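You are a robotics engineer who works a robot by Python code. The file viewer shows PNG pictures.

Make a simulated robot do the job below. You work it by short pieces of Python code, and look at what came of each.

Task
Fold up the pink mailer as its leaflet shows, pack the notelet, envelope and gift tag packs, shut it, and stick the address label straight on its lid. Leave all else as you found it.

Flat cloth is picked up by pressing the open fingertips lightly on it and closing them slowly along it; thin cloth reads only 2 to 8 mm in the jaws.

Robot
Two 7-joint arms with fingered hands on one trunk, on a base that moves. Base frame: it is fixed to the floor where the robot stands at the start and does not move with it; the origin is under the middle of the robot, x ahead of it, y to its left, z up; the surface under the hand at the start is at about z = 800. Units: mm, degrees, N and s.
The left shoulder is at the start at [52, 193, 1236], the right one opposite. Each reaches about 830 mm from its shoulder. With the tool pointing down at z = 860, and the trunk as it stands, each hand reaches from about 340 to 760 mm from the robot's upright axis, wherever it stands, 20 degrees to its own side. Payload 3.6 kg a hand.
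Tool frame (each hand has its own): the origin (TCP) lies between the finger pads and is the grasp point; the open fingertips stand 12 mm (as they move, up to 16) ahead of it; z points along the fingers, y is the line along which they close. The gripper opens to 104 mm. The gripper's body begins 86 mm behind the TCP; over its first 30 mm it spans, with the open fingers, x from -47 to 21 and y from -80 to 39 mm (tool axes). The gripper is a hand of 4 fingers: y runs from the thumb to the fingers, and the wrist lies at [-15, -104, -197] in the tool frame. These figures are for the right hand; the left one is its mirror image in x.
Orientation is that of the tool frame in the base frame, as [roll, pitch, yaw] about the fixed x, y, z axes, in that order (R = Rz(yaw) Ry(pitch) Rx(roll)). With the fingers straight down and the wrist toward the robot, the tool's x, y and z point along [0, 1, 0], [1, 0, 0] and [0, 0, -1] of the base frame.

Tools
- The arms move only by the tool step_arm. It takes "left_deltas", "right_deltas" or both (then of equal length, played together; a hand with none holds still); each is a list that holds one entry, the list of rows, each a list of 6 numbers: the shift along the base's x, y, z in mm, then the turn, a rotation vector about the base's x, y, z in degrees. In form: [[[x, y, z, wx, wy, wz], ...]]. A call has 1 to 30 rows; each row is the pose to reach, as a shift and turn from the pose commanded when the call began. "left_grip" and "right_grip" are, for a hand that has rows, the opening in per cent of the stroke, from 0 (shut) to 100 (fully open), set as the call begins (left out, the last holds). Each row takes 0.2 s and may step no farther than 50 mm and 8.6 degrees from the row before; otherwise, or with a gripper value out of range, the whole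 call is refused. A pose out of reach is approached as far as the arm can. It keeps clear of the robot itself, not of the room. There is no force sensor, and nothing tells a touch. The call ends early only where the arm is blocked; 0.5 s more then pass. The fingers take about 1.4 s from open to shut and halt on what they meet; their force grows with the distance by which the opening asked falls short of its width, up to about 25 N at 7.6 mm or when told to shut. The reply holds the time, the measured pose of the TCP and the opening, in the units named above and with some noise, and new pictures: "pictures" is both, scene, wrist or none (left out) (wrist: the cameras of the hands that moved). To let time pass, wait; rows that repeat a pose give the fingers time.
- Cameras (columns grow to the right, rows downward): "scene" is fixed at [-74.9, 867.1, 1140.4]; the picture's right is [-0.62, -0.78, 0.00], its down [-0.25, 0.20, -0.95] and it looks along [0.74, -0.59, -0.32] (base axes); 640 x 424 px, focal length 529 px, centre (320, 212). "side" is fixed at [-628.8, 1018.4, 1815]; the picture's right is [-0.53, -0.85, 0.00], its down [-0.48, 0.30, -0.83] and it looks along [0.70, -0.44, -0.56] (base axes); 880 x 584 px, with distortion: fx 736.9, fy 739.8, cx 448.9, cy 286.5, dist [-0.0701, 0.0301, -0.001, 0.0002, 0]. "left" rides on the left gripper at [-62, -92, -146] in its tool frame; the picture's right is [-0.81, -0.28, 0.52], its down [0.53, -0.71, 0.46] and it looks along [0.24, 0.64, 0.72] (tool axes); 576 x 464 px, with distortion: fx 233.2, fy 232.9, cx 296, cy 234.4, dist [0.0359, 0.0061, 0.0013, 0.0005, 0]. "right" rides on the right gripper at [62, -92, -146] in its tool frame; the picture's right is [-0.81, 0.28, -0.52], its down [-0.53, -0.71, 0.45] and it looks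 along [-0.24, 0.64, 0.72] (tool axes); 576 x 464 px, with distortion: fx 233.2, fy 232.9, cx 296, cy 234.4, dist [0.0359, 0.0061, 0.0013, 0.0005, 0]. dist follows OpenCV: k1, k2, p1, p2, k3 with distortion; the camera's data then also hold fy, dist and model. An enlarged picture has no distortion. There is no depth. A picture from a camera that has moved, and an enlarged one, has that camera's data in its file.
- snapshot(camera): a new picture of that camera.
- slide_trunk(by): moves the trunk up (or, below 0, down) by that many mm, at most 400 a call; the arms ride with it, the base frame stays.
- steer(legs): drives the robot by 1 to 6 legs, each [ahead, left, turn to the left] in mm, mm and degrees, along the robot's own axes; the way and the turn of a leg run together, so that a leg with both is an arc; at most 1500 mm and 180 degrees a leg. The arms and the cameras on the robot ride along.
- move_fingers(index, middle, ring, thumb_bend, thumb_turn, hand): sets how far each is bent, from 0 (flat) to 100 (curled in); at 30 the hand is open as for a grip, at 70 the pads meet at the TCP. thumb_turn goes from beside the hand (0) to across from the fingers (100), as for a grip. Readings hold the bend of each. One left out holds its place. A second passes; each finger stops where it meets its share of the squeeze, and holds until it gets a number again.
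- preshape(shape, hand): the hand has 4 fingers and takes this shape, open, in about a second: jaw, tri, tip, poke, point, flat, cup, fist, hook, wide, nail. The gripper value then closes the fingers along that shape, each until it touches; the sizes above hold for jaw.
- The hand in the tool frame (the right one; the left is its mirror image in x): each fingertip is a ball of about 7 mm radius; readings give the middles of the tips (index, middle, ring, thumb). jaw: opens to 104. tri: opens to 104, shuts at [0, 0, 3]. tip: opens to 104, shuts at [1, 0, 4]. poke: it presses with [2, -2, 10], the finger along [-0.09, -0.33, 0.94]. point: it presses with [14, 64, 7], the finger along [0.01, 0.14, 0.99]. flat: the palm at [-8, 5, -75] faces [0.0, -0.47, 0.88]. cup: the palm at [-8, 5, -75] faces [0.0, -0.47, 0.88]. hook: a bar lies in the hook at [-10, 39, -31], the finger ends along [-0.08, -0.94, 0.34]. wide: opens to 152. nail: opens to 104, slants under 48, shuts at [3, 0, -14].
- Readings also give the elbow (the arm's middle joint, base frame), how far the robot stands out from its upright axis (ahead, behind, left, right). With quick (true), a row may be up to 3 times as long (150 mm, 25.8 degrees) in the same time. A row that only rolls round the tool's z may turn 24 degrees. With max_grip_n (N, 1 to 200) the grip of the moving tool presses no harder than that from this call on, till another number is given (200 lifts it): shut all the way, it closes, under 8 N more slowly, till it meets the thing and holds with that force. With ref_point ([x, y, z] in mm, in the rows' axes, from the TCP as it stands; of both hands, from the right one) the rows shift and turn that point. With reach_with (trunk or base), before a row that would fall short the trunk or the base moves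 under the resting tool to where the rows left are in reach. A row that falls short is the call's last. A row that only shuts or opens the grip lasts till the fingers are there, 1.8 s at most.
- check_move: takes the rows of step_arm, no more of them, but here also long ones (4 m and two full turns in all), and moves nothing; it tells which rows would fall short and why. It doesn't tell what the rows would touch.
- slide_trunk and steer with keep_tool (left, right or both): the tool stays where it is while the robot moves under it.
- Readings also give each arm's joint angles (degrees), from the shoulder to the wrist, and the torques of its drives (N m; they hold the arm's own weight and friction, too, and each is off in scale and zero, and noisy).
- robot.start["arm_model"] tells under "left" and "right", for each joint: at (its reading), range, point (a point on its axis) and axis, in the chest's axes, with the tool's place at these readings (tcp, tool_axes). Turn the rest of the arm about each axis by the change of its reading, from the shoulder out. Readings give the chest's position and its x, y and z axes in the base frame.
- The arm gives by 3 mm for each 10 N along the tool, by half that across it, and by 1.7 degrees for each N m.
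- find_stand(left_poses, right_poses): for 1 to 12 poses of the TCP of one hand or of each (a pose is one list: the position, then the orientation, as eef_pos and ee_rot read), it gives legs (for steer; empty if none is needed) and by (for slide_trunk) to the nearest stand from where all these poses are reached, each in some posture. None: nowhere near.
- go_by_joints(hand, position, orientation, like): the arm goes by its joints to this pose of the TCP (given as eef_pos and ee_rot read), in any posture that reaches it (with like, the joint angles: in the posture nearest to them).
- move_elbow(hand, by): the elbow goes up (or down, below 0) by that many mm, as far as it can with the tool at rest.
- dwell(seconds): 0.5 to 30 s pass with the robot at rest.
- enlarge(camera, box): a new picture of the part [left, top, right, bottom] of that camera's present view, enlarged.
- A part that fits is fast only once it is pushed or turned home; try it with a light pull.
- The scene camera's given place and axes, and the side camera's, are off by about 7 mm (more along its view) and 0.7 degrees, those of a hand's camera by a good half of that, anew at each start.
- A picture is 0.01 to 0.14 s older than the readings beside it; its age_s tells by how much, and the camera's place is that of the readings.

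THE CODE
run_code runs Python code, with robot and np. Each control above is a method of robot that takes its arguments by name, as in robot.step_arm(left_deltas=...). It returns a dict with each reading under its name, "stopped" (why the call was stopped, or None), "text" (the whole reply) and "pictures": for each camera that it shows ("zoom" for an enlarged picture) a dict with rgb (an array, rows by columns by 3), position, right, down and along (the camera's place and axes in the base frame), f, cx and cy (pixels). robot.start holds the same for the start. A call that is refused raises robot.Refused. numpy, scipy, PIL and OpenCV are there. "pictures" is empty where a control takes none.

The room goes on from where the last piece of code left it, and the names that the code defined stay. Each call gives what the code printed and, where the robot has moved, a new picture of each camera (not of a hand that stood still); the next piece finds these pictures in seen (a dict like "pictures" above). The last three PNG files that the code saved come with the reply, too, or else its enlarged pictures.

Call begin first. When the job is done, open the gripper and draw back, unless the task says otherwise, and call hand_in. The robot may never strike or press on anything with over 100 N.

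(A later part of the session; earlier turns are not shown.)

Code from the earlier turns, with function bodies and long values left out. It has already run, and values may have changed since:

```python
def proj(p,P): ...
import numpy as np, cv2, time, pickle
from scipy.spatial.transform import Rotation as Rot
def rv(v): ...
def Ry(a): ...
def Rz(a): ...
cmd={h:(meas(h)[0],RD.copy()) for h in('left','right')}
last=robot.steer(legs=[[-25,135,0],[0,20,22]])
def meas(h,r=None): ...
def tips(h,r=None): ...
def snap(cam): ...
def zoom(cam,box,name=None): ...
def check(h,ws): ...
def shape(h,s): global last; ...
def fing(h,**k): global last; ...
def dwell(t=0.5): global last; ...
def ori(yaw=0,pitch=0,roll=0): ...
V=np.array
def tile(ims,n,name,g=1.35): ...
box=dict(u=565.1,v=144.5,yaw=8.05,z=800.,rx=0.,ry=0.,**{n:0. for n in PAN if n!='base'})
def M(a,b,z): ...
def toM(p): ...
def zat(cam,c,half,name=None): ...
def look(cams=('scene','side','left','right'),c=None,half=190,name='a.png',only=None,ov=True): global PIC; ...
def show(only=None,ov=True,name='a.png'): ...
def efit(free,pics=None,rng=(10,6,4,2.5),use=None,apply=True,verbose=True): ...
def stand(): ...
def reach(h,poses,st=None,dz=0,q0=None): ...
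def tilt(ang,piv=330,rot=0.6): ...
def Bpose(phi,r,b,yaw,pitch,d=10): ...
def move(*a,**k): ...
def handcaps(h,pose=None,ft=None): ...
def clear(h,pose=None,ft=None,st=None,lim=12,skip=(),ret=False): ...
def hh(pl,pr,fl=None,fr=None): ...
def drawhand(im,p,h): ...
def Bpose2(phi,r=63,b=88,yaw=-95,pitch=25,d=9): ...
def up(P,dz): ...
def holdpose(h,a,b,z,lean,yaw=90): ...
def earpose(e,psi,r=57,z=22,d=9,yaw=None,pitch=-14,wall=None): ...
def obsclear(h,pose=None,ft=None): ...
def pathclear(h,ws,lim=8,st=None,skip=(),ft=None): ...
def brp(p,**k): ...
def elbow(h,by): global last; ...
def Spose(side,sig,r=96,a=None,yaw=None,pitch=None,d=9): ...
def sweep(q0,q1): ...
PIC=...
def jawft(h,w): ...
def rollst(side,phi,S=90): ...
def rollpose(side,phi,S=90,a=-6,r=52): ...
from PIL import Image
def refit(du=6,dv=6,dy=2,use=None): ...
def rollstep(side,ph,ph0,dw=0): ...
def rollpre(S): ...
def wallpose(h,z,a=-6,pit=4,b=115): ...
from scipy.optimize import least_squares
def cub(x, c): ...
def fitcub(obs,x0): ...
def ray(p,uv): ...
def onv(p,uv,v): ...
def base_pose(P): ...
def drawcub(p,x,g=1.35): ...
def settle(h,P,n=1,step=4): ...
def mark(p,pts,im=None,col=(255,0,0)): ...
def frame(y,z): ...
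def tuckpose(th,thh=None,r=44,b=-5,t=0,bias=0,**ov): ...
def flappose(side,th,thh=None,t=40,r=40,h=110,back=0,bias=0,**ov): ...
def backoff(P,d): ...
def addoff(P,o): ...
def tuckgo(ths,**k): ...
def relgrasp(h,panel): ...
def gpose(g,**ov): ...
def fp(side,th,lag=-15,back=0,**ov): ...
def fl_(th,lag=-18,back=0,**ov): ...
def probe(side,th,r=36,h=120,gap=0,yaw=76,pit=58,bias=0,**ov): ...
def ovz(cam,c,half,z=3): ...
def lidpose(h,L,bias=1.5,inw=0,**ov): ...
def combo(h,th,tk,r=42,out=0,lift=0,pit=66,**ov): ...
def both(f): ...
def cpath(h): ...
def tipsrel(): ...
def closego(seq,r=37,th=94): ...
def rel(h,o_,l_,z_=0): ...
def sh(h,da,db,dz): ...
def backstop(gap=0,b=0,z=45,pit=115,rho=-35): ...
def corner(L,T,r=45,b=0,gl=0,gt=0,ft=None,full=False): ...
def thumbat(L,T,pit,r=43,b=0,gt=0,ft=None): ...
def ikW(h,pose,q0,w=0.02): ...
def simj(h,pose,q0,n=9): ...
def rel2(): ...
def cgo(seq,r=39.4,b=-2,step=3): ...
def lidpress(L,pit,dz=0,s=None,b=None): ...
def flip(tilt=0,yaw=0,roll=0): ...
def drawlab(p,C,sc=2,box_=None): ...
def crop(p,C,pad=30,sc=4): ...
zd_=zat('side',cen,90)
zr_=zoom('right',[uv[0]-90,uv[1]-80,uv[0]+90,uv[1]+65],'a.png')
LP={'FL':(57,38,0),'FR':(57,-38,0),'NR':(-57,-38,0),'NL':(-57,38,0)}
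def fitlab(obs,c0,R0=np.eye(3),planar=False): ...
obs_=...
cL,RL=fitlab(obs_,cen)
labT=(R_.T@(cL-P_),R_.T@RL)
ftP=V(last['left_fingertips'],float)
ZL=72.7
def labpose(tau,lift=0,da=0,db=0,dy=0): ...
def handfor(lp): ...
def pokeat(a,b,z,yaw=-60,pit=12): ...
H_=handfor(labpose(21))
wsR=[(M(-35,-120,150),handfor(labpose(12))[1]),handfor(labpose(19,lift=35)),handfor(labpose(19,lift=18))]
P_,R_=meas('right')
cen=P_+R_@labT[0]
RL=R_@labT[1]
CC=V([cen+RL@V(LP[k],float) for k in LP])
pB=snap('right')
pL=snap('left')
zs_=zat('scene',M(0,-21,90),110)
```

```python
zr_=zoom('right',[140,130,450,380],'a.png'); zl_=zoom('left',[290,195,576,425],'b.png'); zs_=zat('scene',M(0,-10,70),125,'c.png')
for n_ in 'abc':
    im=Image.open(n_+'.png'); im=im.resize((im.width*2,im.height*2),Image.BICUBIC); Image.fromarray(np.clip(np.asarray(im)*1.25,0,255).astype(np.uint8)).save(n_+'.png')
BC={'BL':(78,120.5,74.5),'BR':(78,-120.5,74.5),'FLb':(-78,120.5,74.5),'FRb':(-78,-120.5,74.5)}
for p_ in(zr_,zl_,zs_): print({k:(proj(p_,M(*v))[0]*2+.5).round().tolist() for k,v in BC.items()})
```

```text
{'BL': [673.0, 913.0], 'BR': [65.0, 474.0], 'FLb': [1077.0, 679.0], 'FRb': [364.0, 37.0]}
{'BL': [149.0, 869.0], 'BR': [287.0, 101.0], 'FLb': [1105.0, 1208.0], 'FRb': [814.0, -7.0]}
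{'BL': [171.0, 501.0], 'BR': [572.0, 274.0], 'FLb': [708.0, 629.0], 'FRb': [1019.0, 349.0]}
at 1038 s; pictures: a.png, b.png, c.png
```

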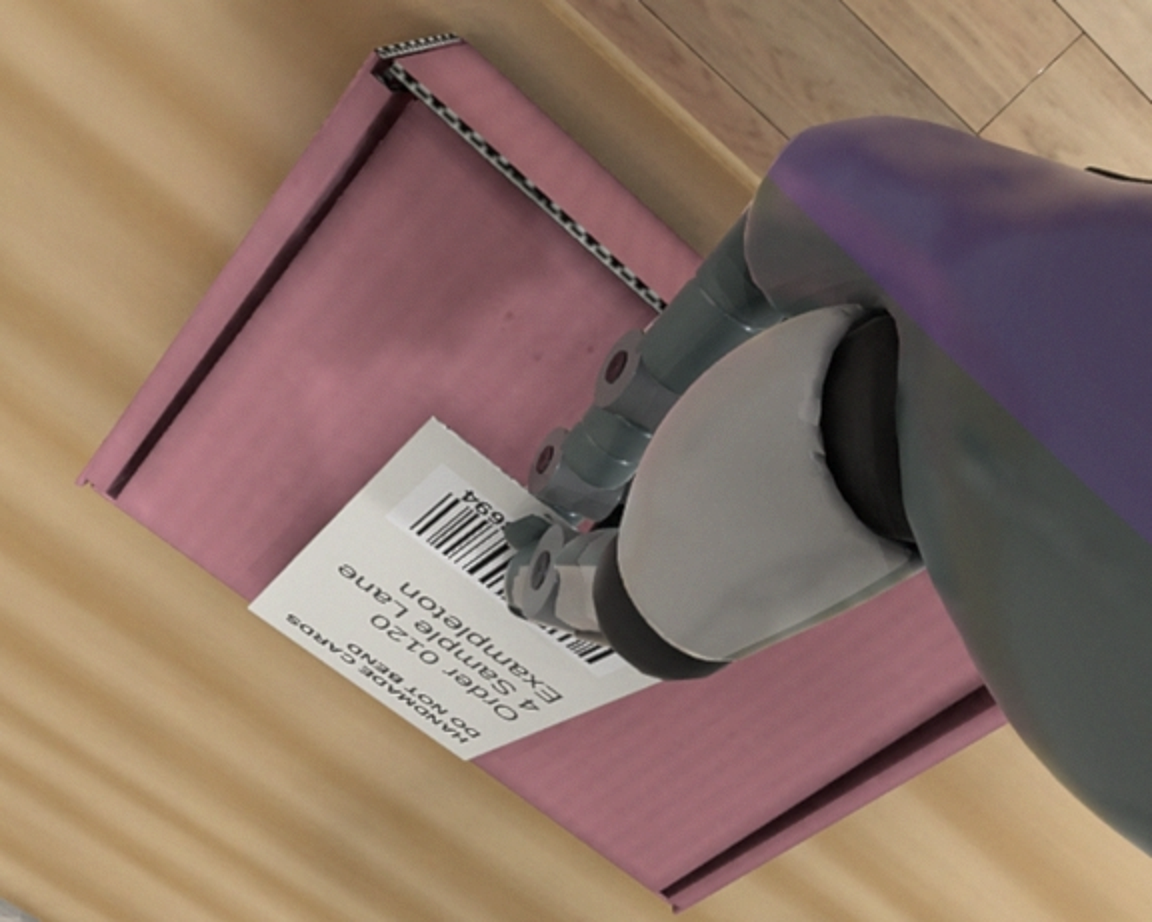

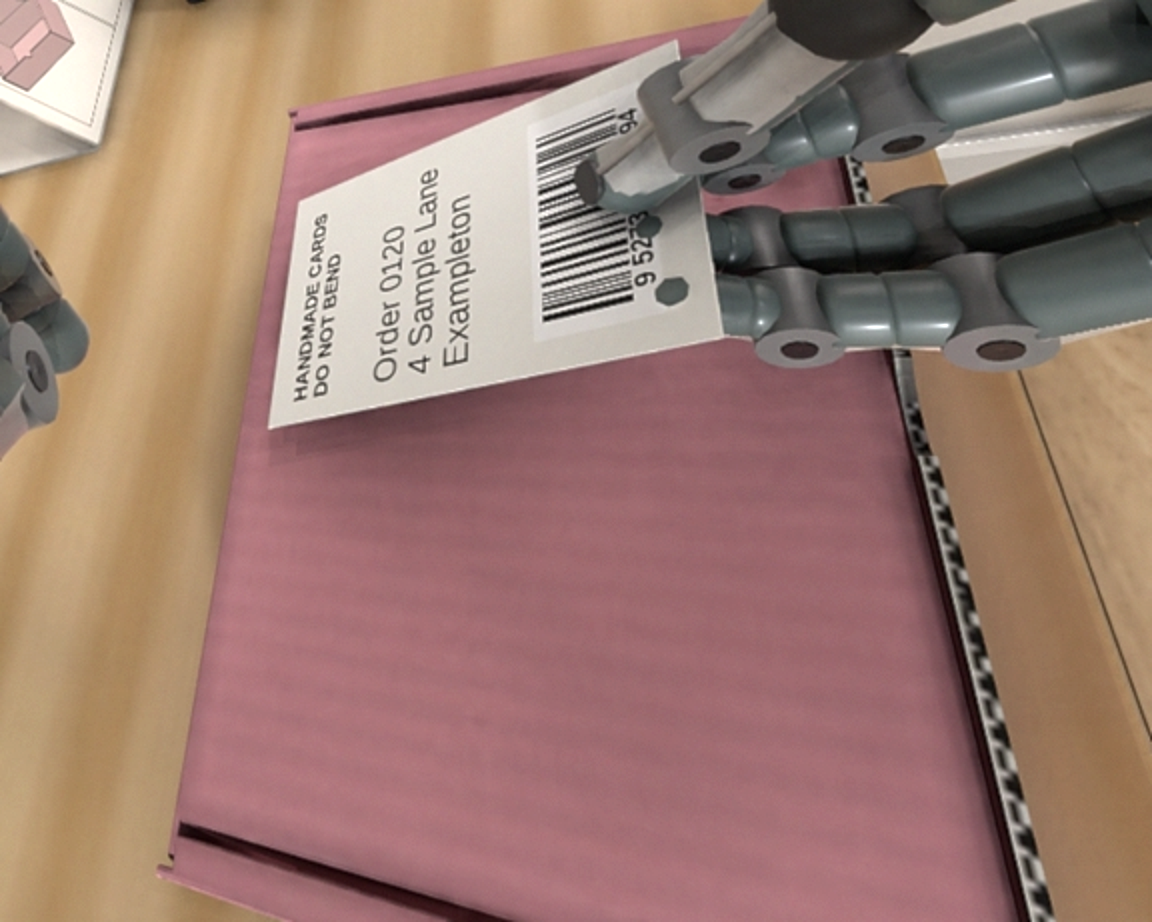

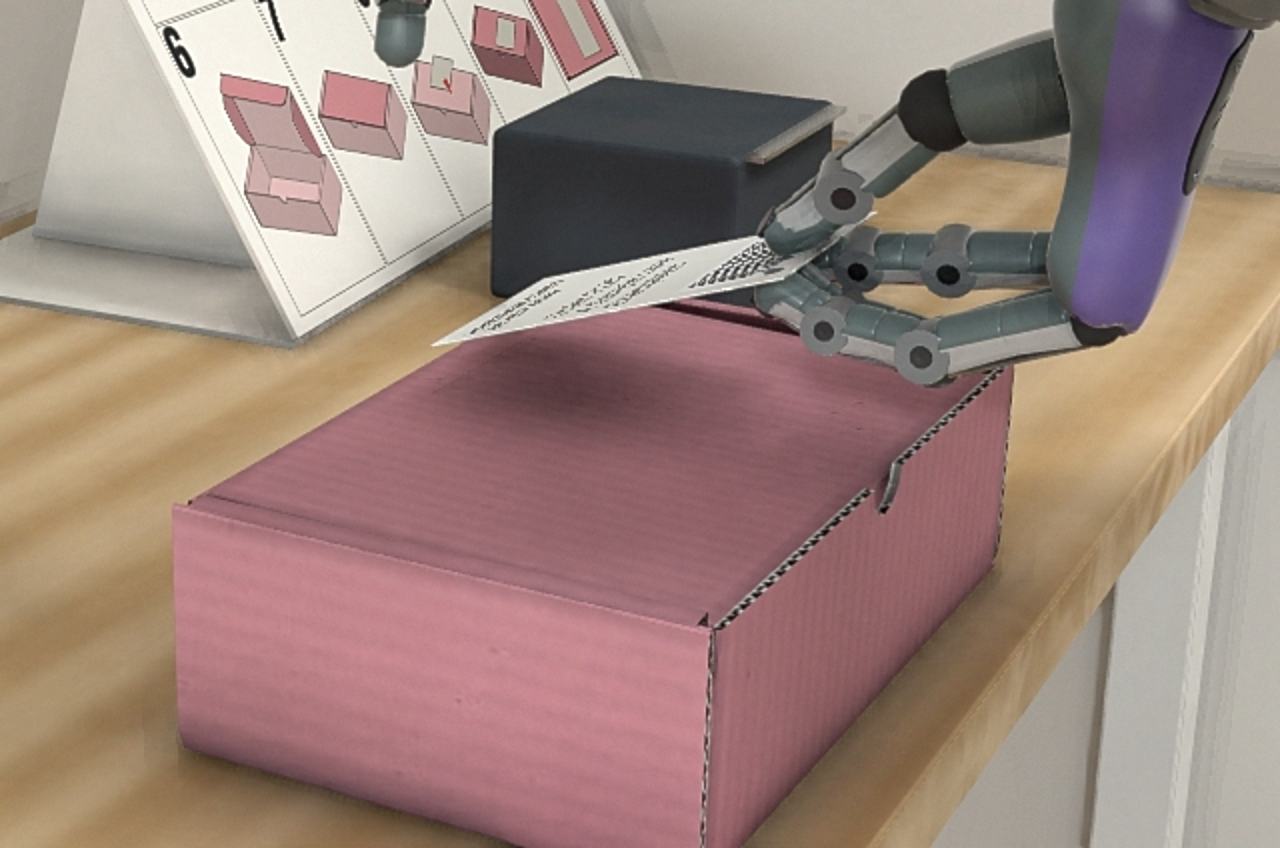

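```python
SG={'BL':(1,1),'BR':(1,-1),'FLb':(-1,1),'FRb':(-1,-1)}
def joint(views,c0,R0):
    n=len(views)
    def un(x): return c0+x[:3],rv(x[3:6])@R0
    def f(x):
        c_,R_=un(x); o_=[]; bu,bv,by,ha,hb,hz=x[6:12]
        for i,(p,sc,ob) in enumerate(views):
            Q=rv(x[12+6*i:15+6*i]); dt=x[15+6*i:18+6*i]
            for k,uv in ob.items():
                if k in LP: X_=c_+R_@V(LP[k],float)
                else: X_=V([box['u']+bu,box['v']+bv,800])+Rz(box['yaw']+by)@V([SG[k][0]*(78+ha),SG[k][1]*(120.5+hb),73+hz])
                Y_=p['position']+Q@(X_-p['position'])+dt; d_=(X_-p['position'])@p['along']
                o_.append((proj(p,Y_)[0]-((V(uv)+.5)/sc-.5))*d_/p['f']/0.35)
        pr=[1e-3*x[:9],x[9:12]/1.2]+[np.r_[x[12+6*i:15+6*i]/.25,x[15+6*i:18+6*i]/1.2] for i in range(n)]
        return np.concatenate(o_+pr)
    s=least_squares(f,np.zeros(12+6*n),loss='soft_l1'); x=s.x; m=2*sum(len(v[2]) for v in views)
    print('res mm',(s.fun[:m]*.35).round(1)); print('box d',x[6:12].round(2),'cams',x[12:].round(2))
    c_,R_=un(x); Rb=Rz(box['yaw']+x[8]); tb=V([box['u']+x[6],box['v']+x[7],800])
    print({k:((c_+R_@V(LP[k],float)-tb)@Rb).round(1).tolist() for k in LP},'rpy',Rot.from_matrix(Rb.T@R_).as_euler('xyz',degrees=True).round(2))
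    return c_,R_,dict(u=float(tb[0]),v=float(tb[1]),yaw=float(box['yaw']+x[8]))
views_=[(zr_,2,dict(BR=(78,482),BL=(676,912),FRb=(375,52),NR=(433,417),FR=(248,607),FL=(466,760))),
        (zl_,2,dict(BR=(290,112),BL=(158,872),FL=(268,429),FR=(298,201),NR=(677,41),NL=(723,337))),
        (zs_,2,dict(BL=(173,505),FLb=(712,629),FL=(432,346),FR=(551,276),NR=(876,212),NL=(791,272)))]
cL,RL,bx_=joint(views_,cen,RL); print(bx_)
print('tips in label frame',((tips('right')-cL)@RL).round(1))
```

```text
res mm [-0.   0.   0.  -0.   0.1  0.  -0.1 -0.2  0.   0.1 -0.1 -0.  -0.2 -0.2 -0.1  0.   0.  -0.1  0.4  0.5 -0.  -0.2  0.   0.2  0.4 -0.1 -0.1  0.6  0.2
 -0.9 -1.7  0.2  1.  -1.1 -1.4  0.7]
box d [ 0.6  1.2  0.2 -0.1 -1.3  0.2] cams [ 0.1  0.   0.   0.2  0.9  0.2  0.1  0.1  0.  -0.2 -0.6 -0.9 -0.   0.1 -0.  -0.  -0.2  0.8]
{'FL': [56.1, 16.0, 92.8], 'FR': [57.3, -60.0, 92.8], 'NR': [-50.3, -61.7, 130.3], 'NL': [-51.5, 14.3, 130.2]} rpy [-0.  19.2  0.9]
{'u': 538.0329217689061, 'v': 168.01861090618164, 'yaw': -2.1462854619725436}
tips in label frame [[-45.   -8.4  -5.1]
 [-46.4   9.7  -7.4]
 [-50.   25.2  -6.5]
 [-45.3  -1.1   3.9]]
at 1038 s; pictures: none, as the robot has not moved
```

```python
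box.update(bx_)
Pc_,Rc_=cmd['right']; labT=(Rc_.T@(cL-Pc_),Rc_.T@RL)
ZL=73.0
H0=handfor(labpose(18.5,lift=0)); print(clear('right',H0,lim=16))
move(right=[handfor(labpose(18.5,lift=8)),handfor(labpose(18.5,lift=1.0))],step=4,hold=3)
ftP=V(last['left_fingertips'],float)
print([hh(P_,meas('right')) for P_ in(pokeat(53,10,140),pokeat(53,-21,100),pokeat(53,-21,80))])
move(left=[pokeat(53,10,140),pokeat(53,-21,100)],step=15,hold=3)
print(toM(tips('left')[0]).round(1), toM(meas('right')[0]).round(1), toM(cmd['right'][0]).round(1))
zr_=zoom('right',[140,130,450,380],'a.png'); zl_=zoom('left',[250,170,560,420],'b.png'); zs_=zat('scene',M(0,-10,70),125,'c.png')
def big(names='abc'):
    for n_ in names:
        im=Image.open(n_+'.png'); im=im.resize((im.width*2,im.height*2),Image.BICUBIC); Image.fromarray(np.clip(np.asarray(im)*1.25,0,255).astype(np.uint8)).save(n_+'.png')
big()
```

```text
F-m2:11 F-m1:11 Lid-m2:13 Lid-m1:14 Tuck-m2:15 Tuck-m1:15
right at [494.3 147.  905.6] err [0.1 0.2 1.4] [-0.2  0.1  0.1] w 0.0 J [  55   13  -64  111    7 -104 -120]
[('cam', 'flange', 82), ('cam', 'flange', 52), ('cam', 'flange', 49)]
left at [593.1 146.3 900.5] err [ 1.6 -0.  -2.5] [-0.   0.  -0.1] w 0.0 J [ 92  31 -91  79  95 -29 -25]
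[ 54.6 -20.9  97.5] [-42.9 -22.7 105.6] [-43.1 -22.8 104.2]
at 1042 s; pictures: scene, right, left, side, a.png, b.png, c.png
```

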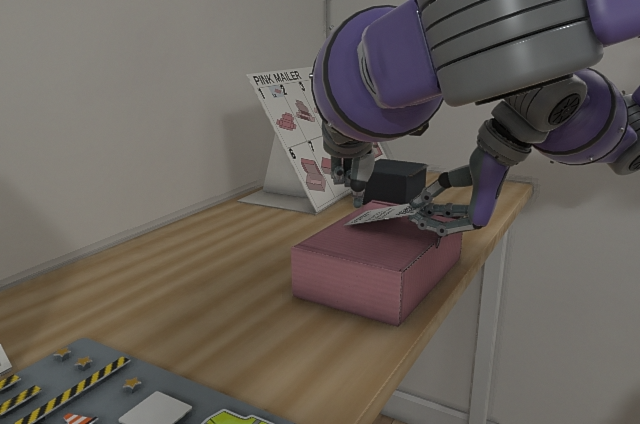

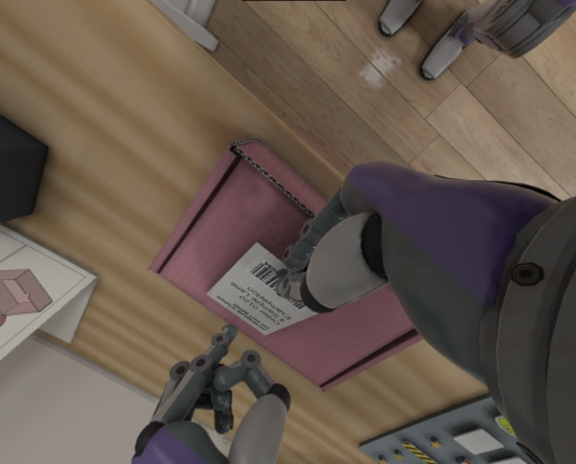

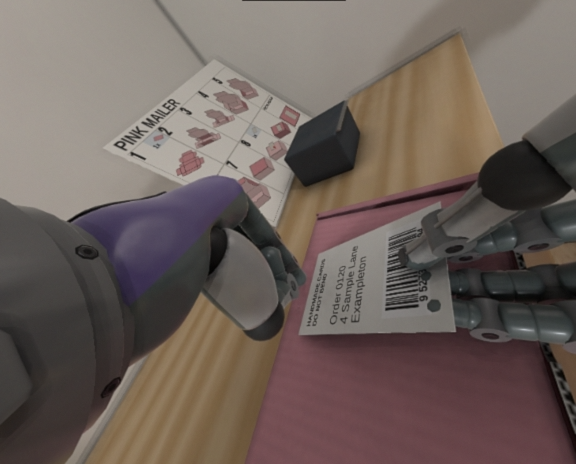

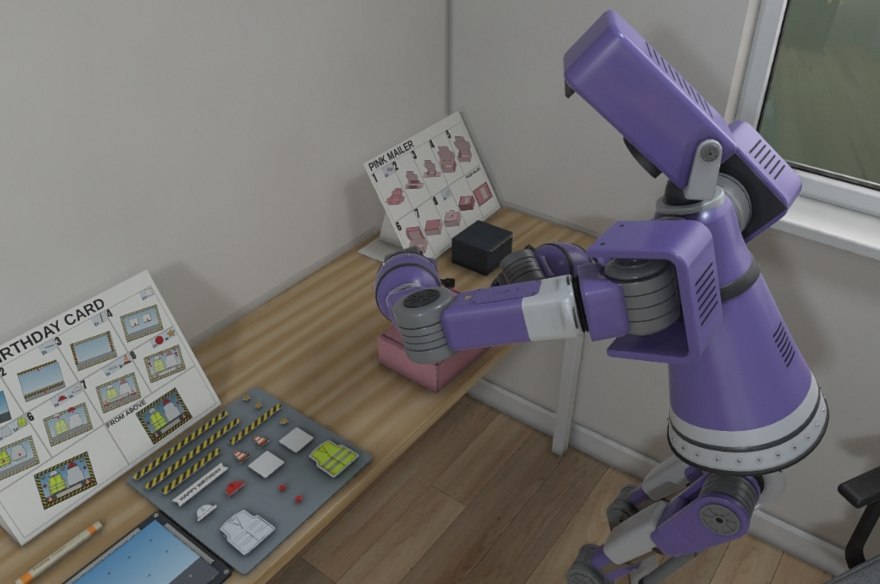

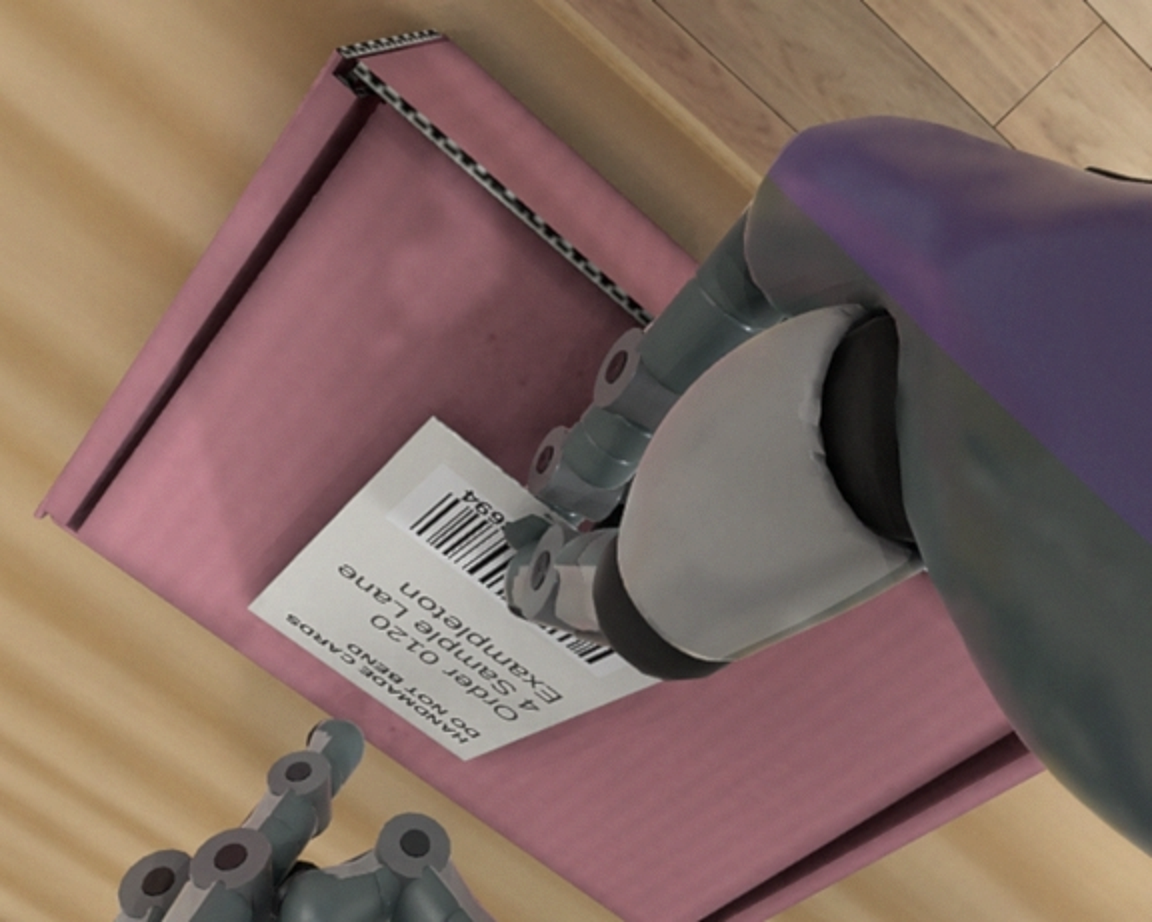

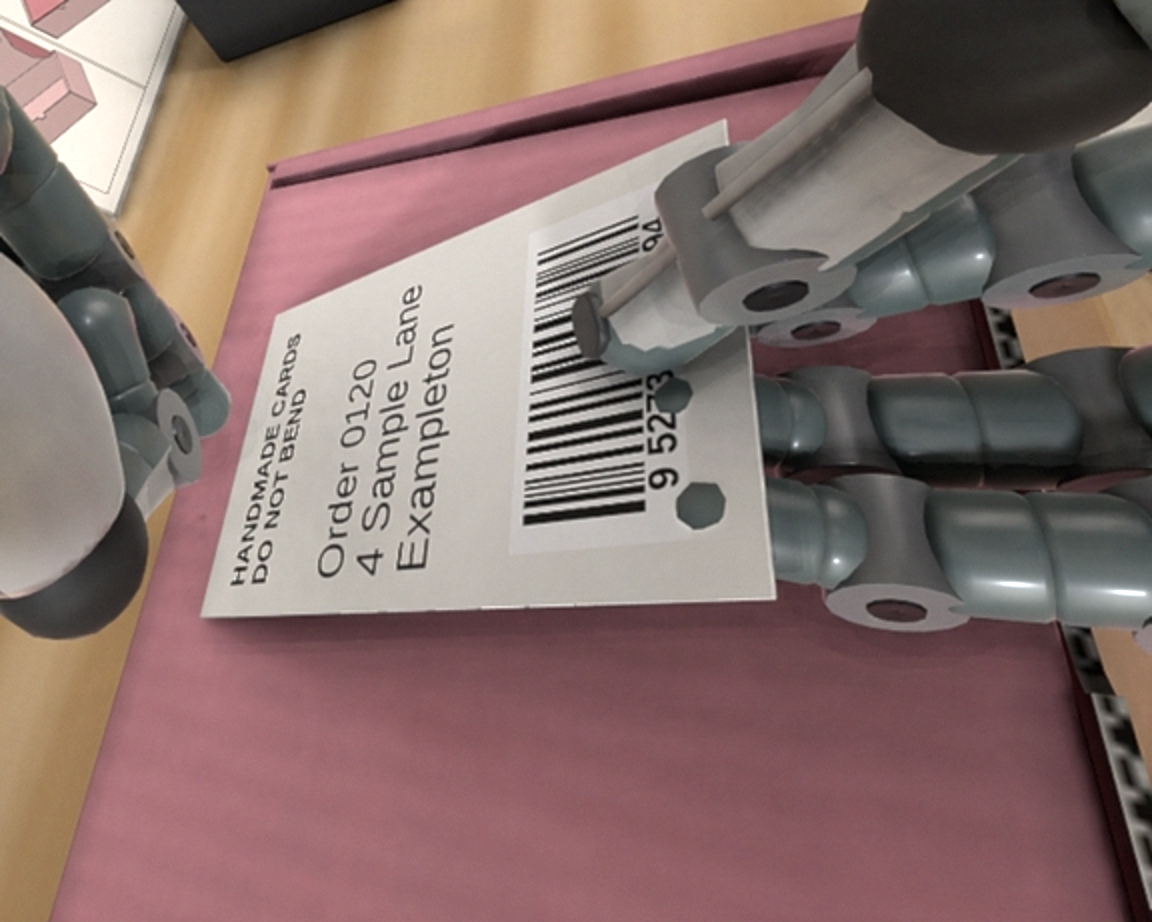

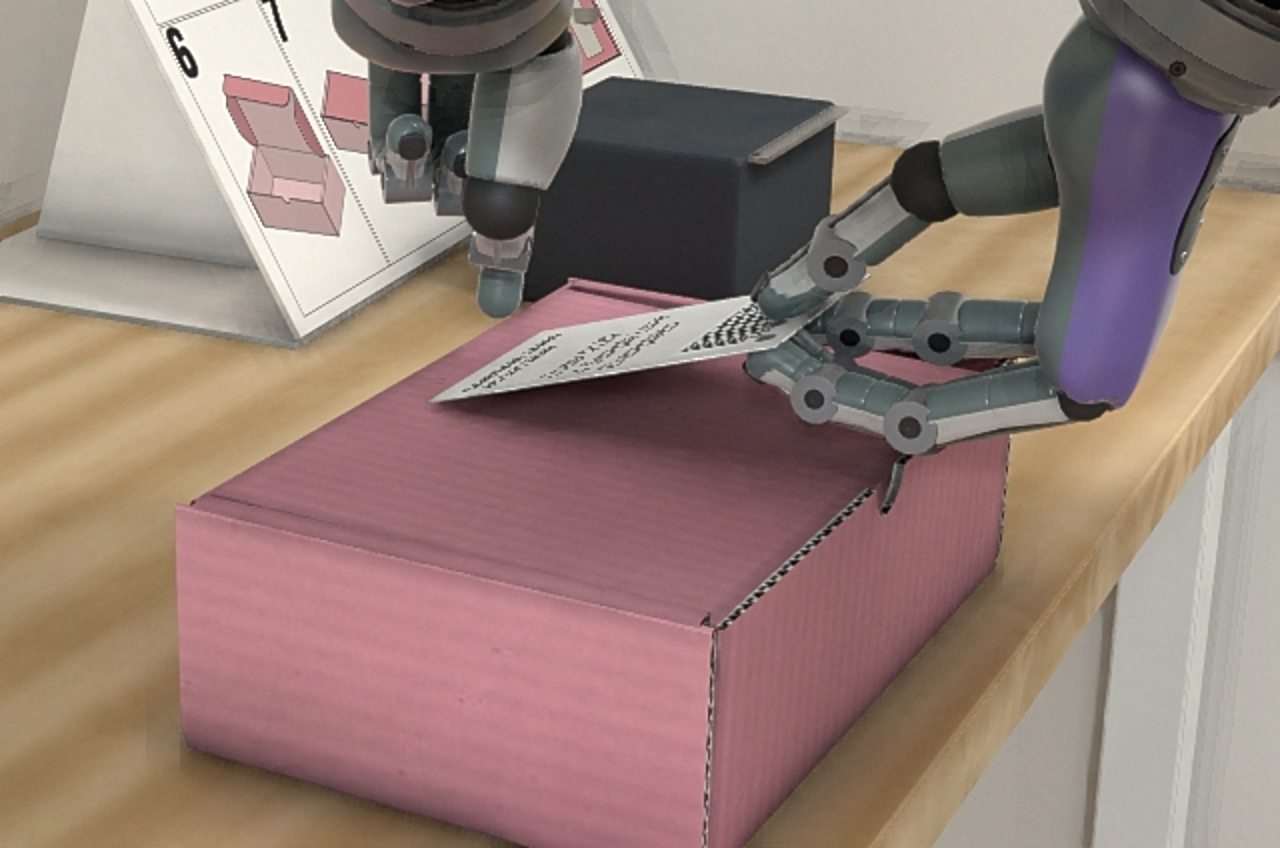

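```python
move(right=[sh('right',0,0,-2.5)],step=2,hold=2)
move(left=[pokeat(51,-21,88)],step=4,hold=3); print(toM(tips('left')[0]).round(1)); tq0=V(last['left_joint torques'],float)
for z_ in (85,83,81,79.5):
    move(left=[pokeat(51,-21,z_)],step=2,hold=2,quiet=True); print(z_,toM(tips('left')[0]).round(1),(V(last['left_joint torques'])-tq0).round(1),last['left_bend'][0])
zr_=zoom('right',[140,130,450,380],'a.png'); zl_=zoom('left',[250,170,560,420],'b.png'); zs_=zat('scene',M(0,-10,70),100,'c.png'); big()
```

```text
right at [495.8 145.9 902.8] err [ 1.7 -0.9  1.1] [-0.2  0.1  0.1] w 0.0 J [  55   13  -64  110    7 -104 -120]
left at [589.7 146.2 888.6] err [ 0.2 -0.2 -2.4] [-0.   0.  -0.1] w 0.0 J [ 91  31 -91  79  94 -28 -25]
[ 51.2 -21.2  85.6]
85 [ 51.9 -21.1  82.5] [ 0.4 -0.   0.1  0.3  0.   0.  -0. ] 71.0
83 [ 52.1 -21.2  82. ] [-1.2 -0.  -1.5 -0.2 -0.1 -0.3 -0.1] 71.0
81 [ 53.5 -23.9  83.9] [-3.5 -0.8 -2.5 -0.4 -0.2 -0.7 -0.2] 71.0
79.5 [ 54.6 -23.5  83. ] [-4.2 -0.2 -3.3 -0.6 -0.2 -1.3 -0.1] 71.0
at 1048 s; pictures: scene, right, left, side, a.png, b.png, c.png
```

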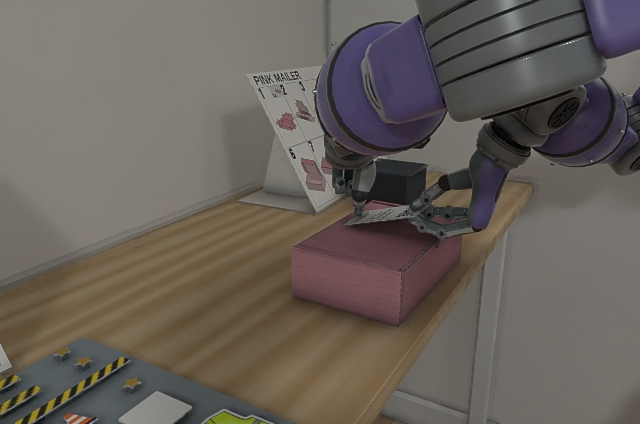

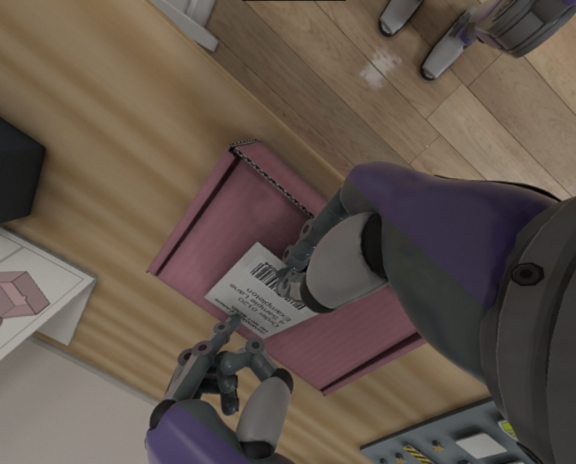

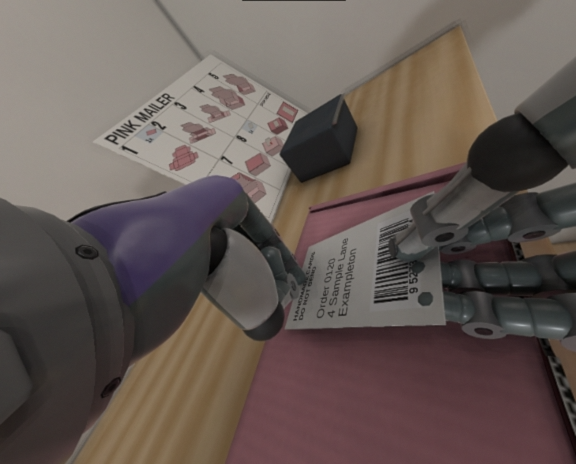

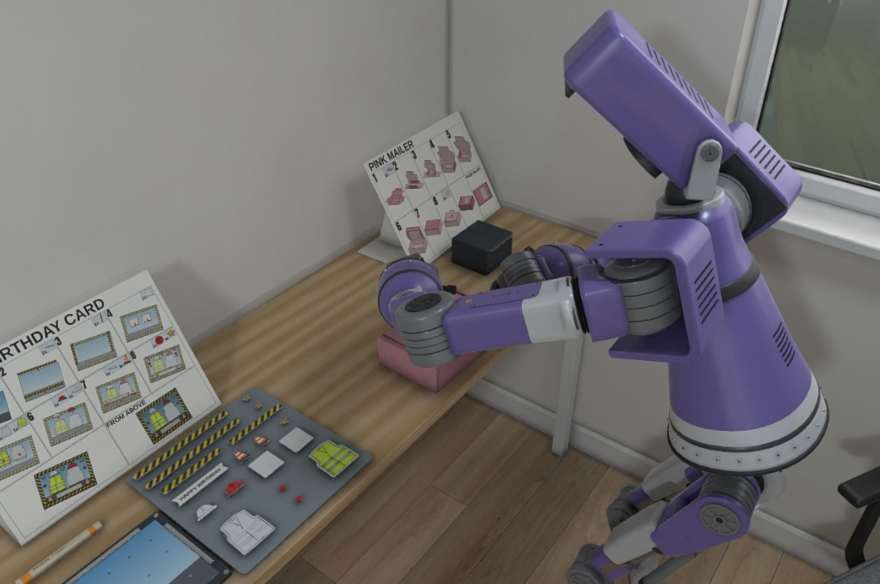

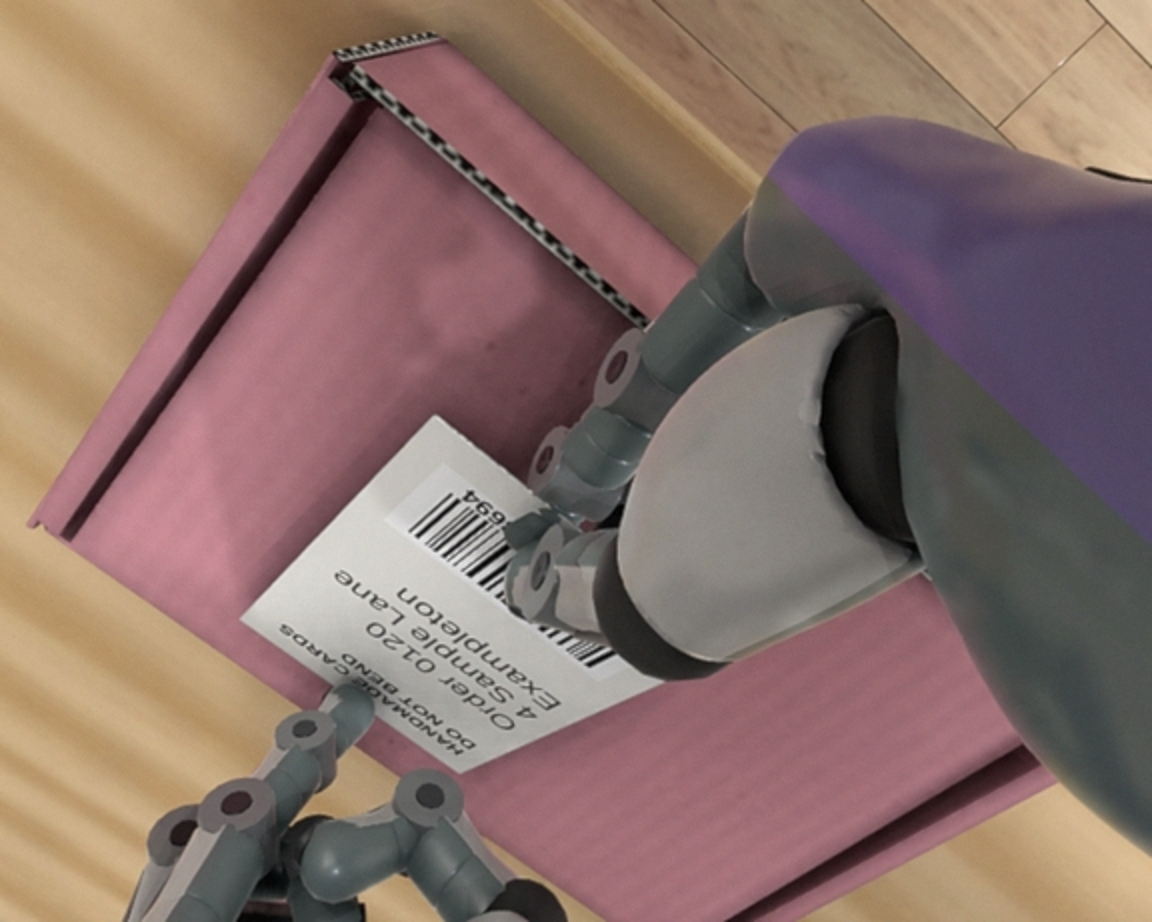

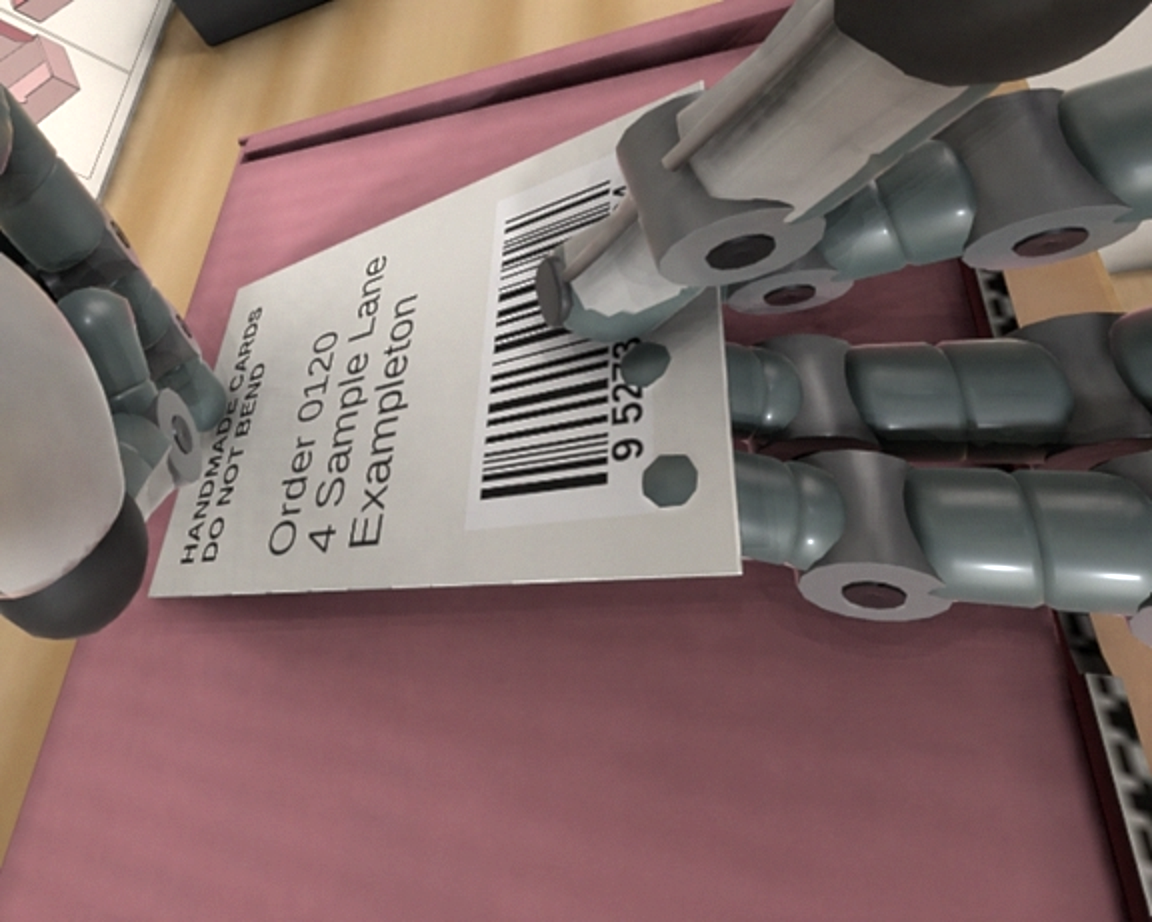

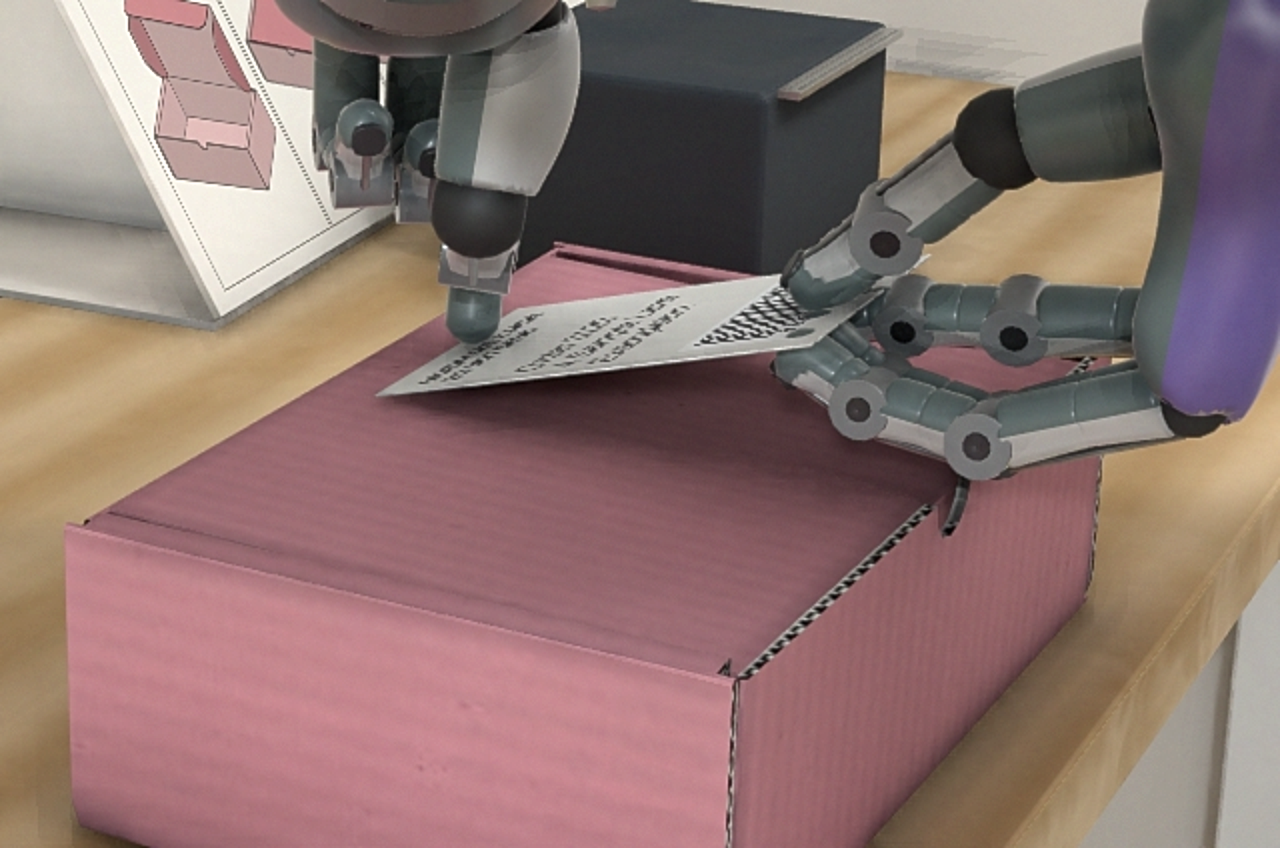

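```python
views_=[(zr_,2,dict(BR=(28,524),FRb=(333,54),NR=(435,415),FR=(240,619),FL=(460,773))),
        (zl_,2,dict(BR=(238,140),FL=(149,597),FR=(238,288),NR=(703,80),NL=(742,574))),
        (zs_,2,dict(BL=(65,525),FLb=(736,681),BR=(555,243),FL=(375,396),NR=(930,254),NL=(813,346)))]
c_,R_=labpose(18.5)
cL,RL,bx_=joint(views_,c_,R_); print(bx_)
print('tips in label frame',((tips('right')-cL)@RL).round(1), ((tips('left')[0]-cL)@RL).round(1))
print(last['right_bend'])
```

```text
res mm [ 0.   0.1  0.  -0.   0.  -0.1 -0.1  0.   0.1 -0.1  0.  -0.2  0.  -0.1 -0.1  0.2 -0.1  0.   0.1  0.   0.1 -0.  -0.1  0.3 -0.1 -0.   0.  -0.   0.3
 -0.  -0.3 -0.1]
box d [ 0.1 -0.2  0.1  0.1 -1.3  0. ] cams [ 0.1  0.  -0.1  0.3  0.4 -0.1  0.1  0.1  0.  -0.3 -0.1 -0.3 -0.   0.1 -0.  -0.1 -0.3  0.5]
{'FL': [59.4, 15.6, 73.7], 'FR': [59.8, -60.4, 74.2], 'NR': [-49.6, -60.8, 106.1], 'NL': [-50.0, 15.2, 105.6]} rpy [-0.4 16.2  0.2]
{'u': 538.1685023503572, 'v': 167.839463385536, 'yaw': -2.0978505077603766}
tips in label frame [[-44.4  -8.   -2.9]
 [-46.7  10.7  -4.3]
 [-49.7  26.9  -3.4]
 [-44.4  -0.7   6.1]] [49.5 -1.   7.2]
[69.0, 71.0, 72.0, 70.0, 100.0]
at 1048 s; pictures: none, as the robot has not moved
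```

```python
fing('right',thumb_bend=58); dwell(0.5)
print(toM(tips('right')).round(1), clear('right',meas('right'),lim=14))
zs_=zat('scene',M(0,-10,70),100,'a.png')
move(right=[sh('right',-3,0,-4),sh('right',-8,0,-5)],step=2,hold=1)
zs_=zat('scene',M(0,-10,70),100,'b.png')
print(toM(tips('right')).round(1), clear('right',meas('right'),lim=14), toM(tips('left')[0]).round(1))
zl_=zoom('left',[250,170,560,420],'c.png'); big()
```

```text
right [70.0, 71.0, 72.0, 58.0, 100.0] [[6.9, 3.6, 4.2], [-11.8, 2.0, 2.4], [-28.9, 0.6, 1.6], [-0.8, -25.2, 4.0]]
[[-38.4 -30.9  98.8]
 [-40.9 -12.2  99. ]
 [-42.4   4.9  98.8]
 [-28.8 -19.7 125.2]] F-m2:10 F-m1:10 Lid-m2:12 Lid-m1:13 Tuck-m2:14 Tuck-m1:14
right at [486.8 145.2 897.9] err [ 0.7 -1.9  1.2] [-0.1  0.2  0.2] w 15.1 J [  54   13  -65  111    6 -104 -119]
[[-47.3 -31.9  93.7]
 [-50.2 -13.4  94.6]
 [-51.2   3.9  93.7]
 [-37.6 -20.8 120.1]] F-m2:6 Lid-m2:8 F-m1:9 Tuck-m2:9 Lid-m3:10 F-m3:11 F-r2:12 F-r3:13 F-i2:13 Lid-m1:13 Lid-r2:13 Tuck-m3:13 Tuck-m1:13 [ 53.2 -25.1  80.4]
at 1052 s; pictures: scene, right, side, a.png, b.png, c.png
```

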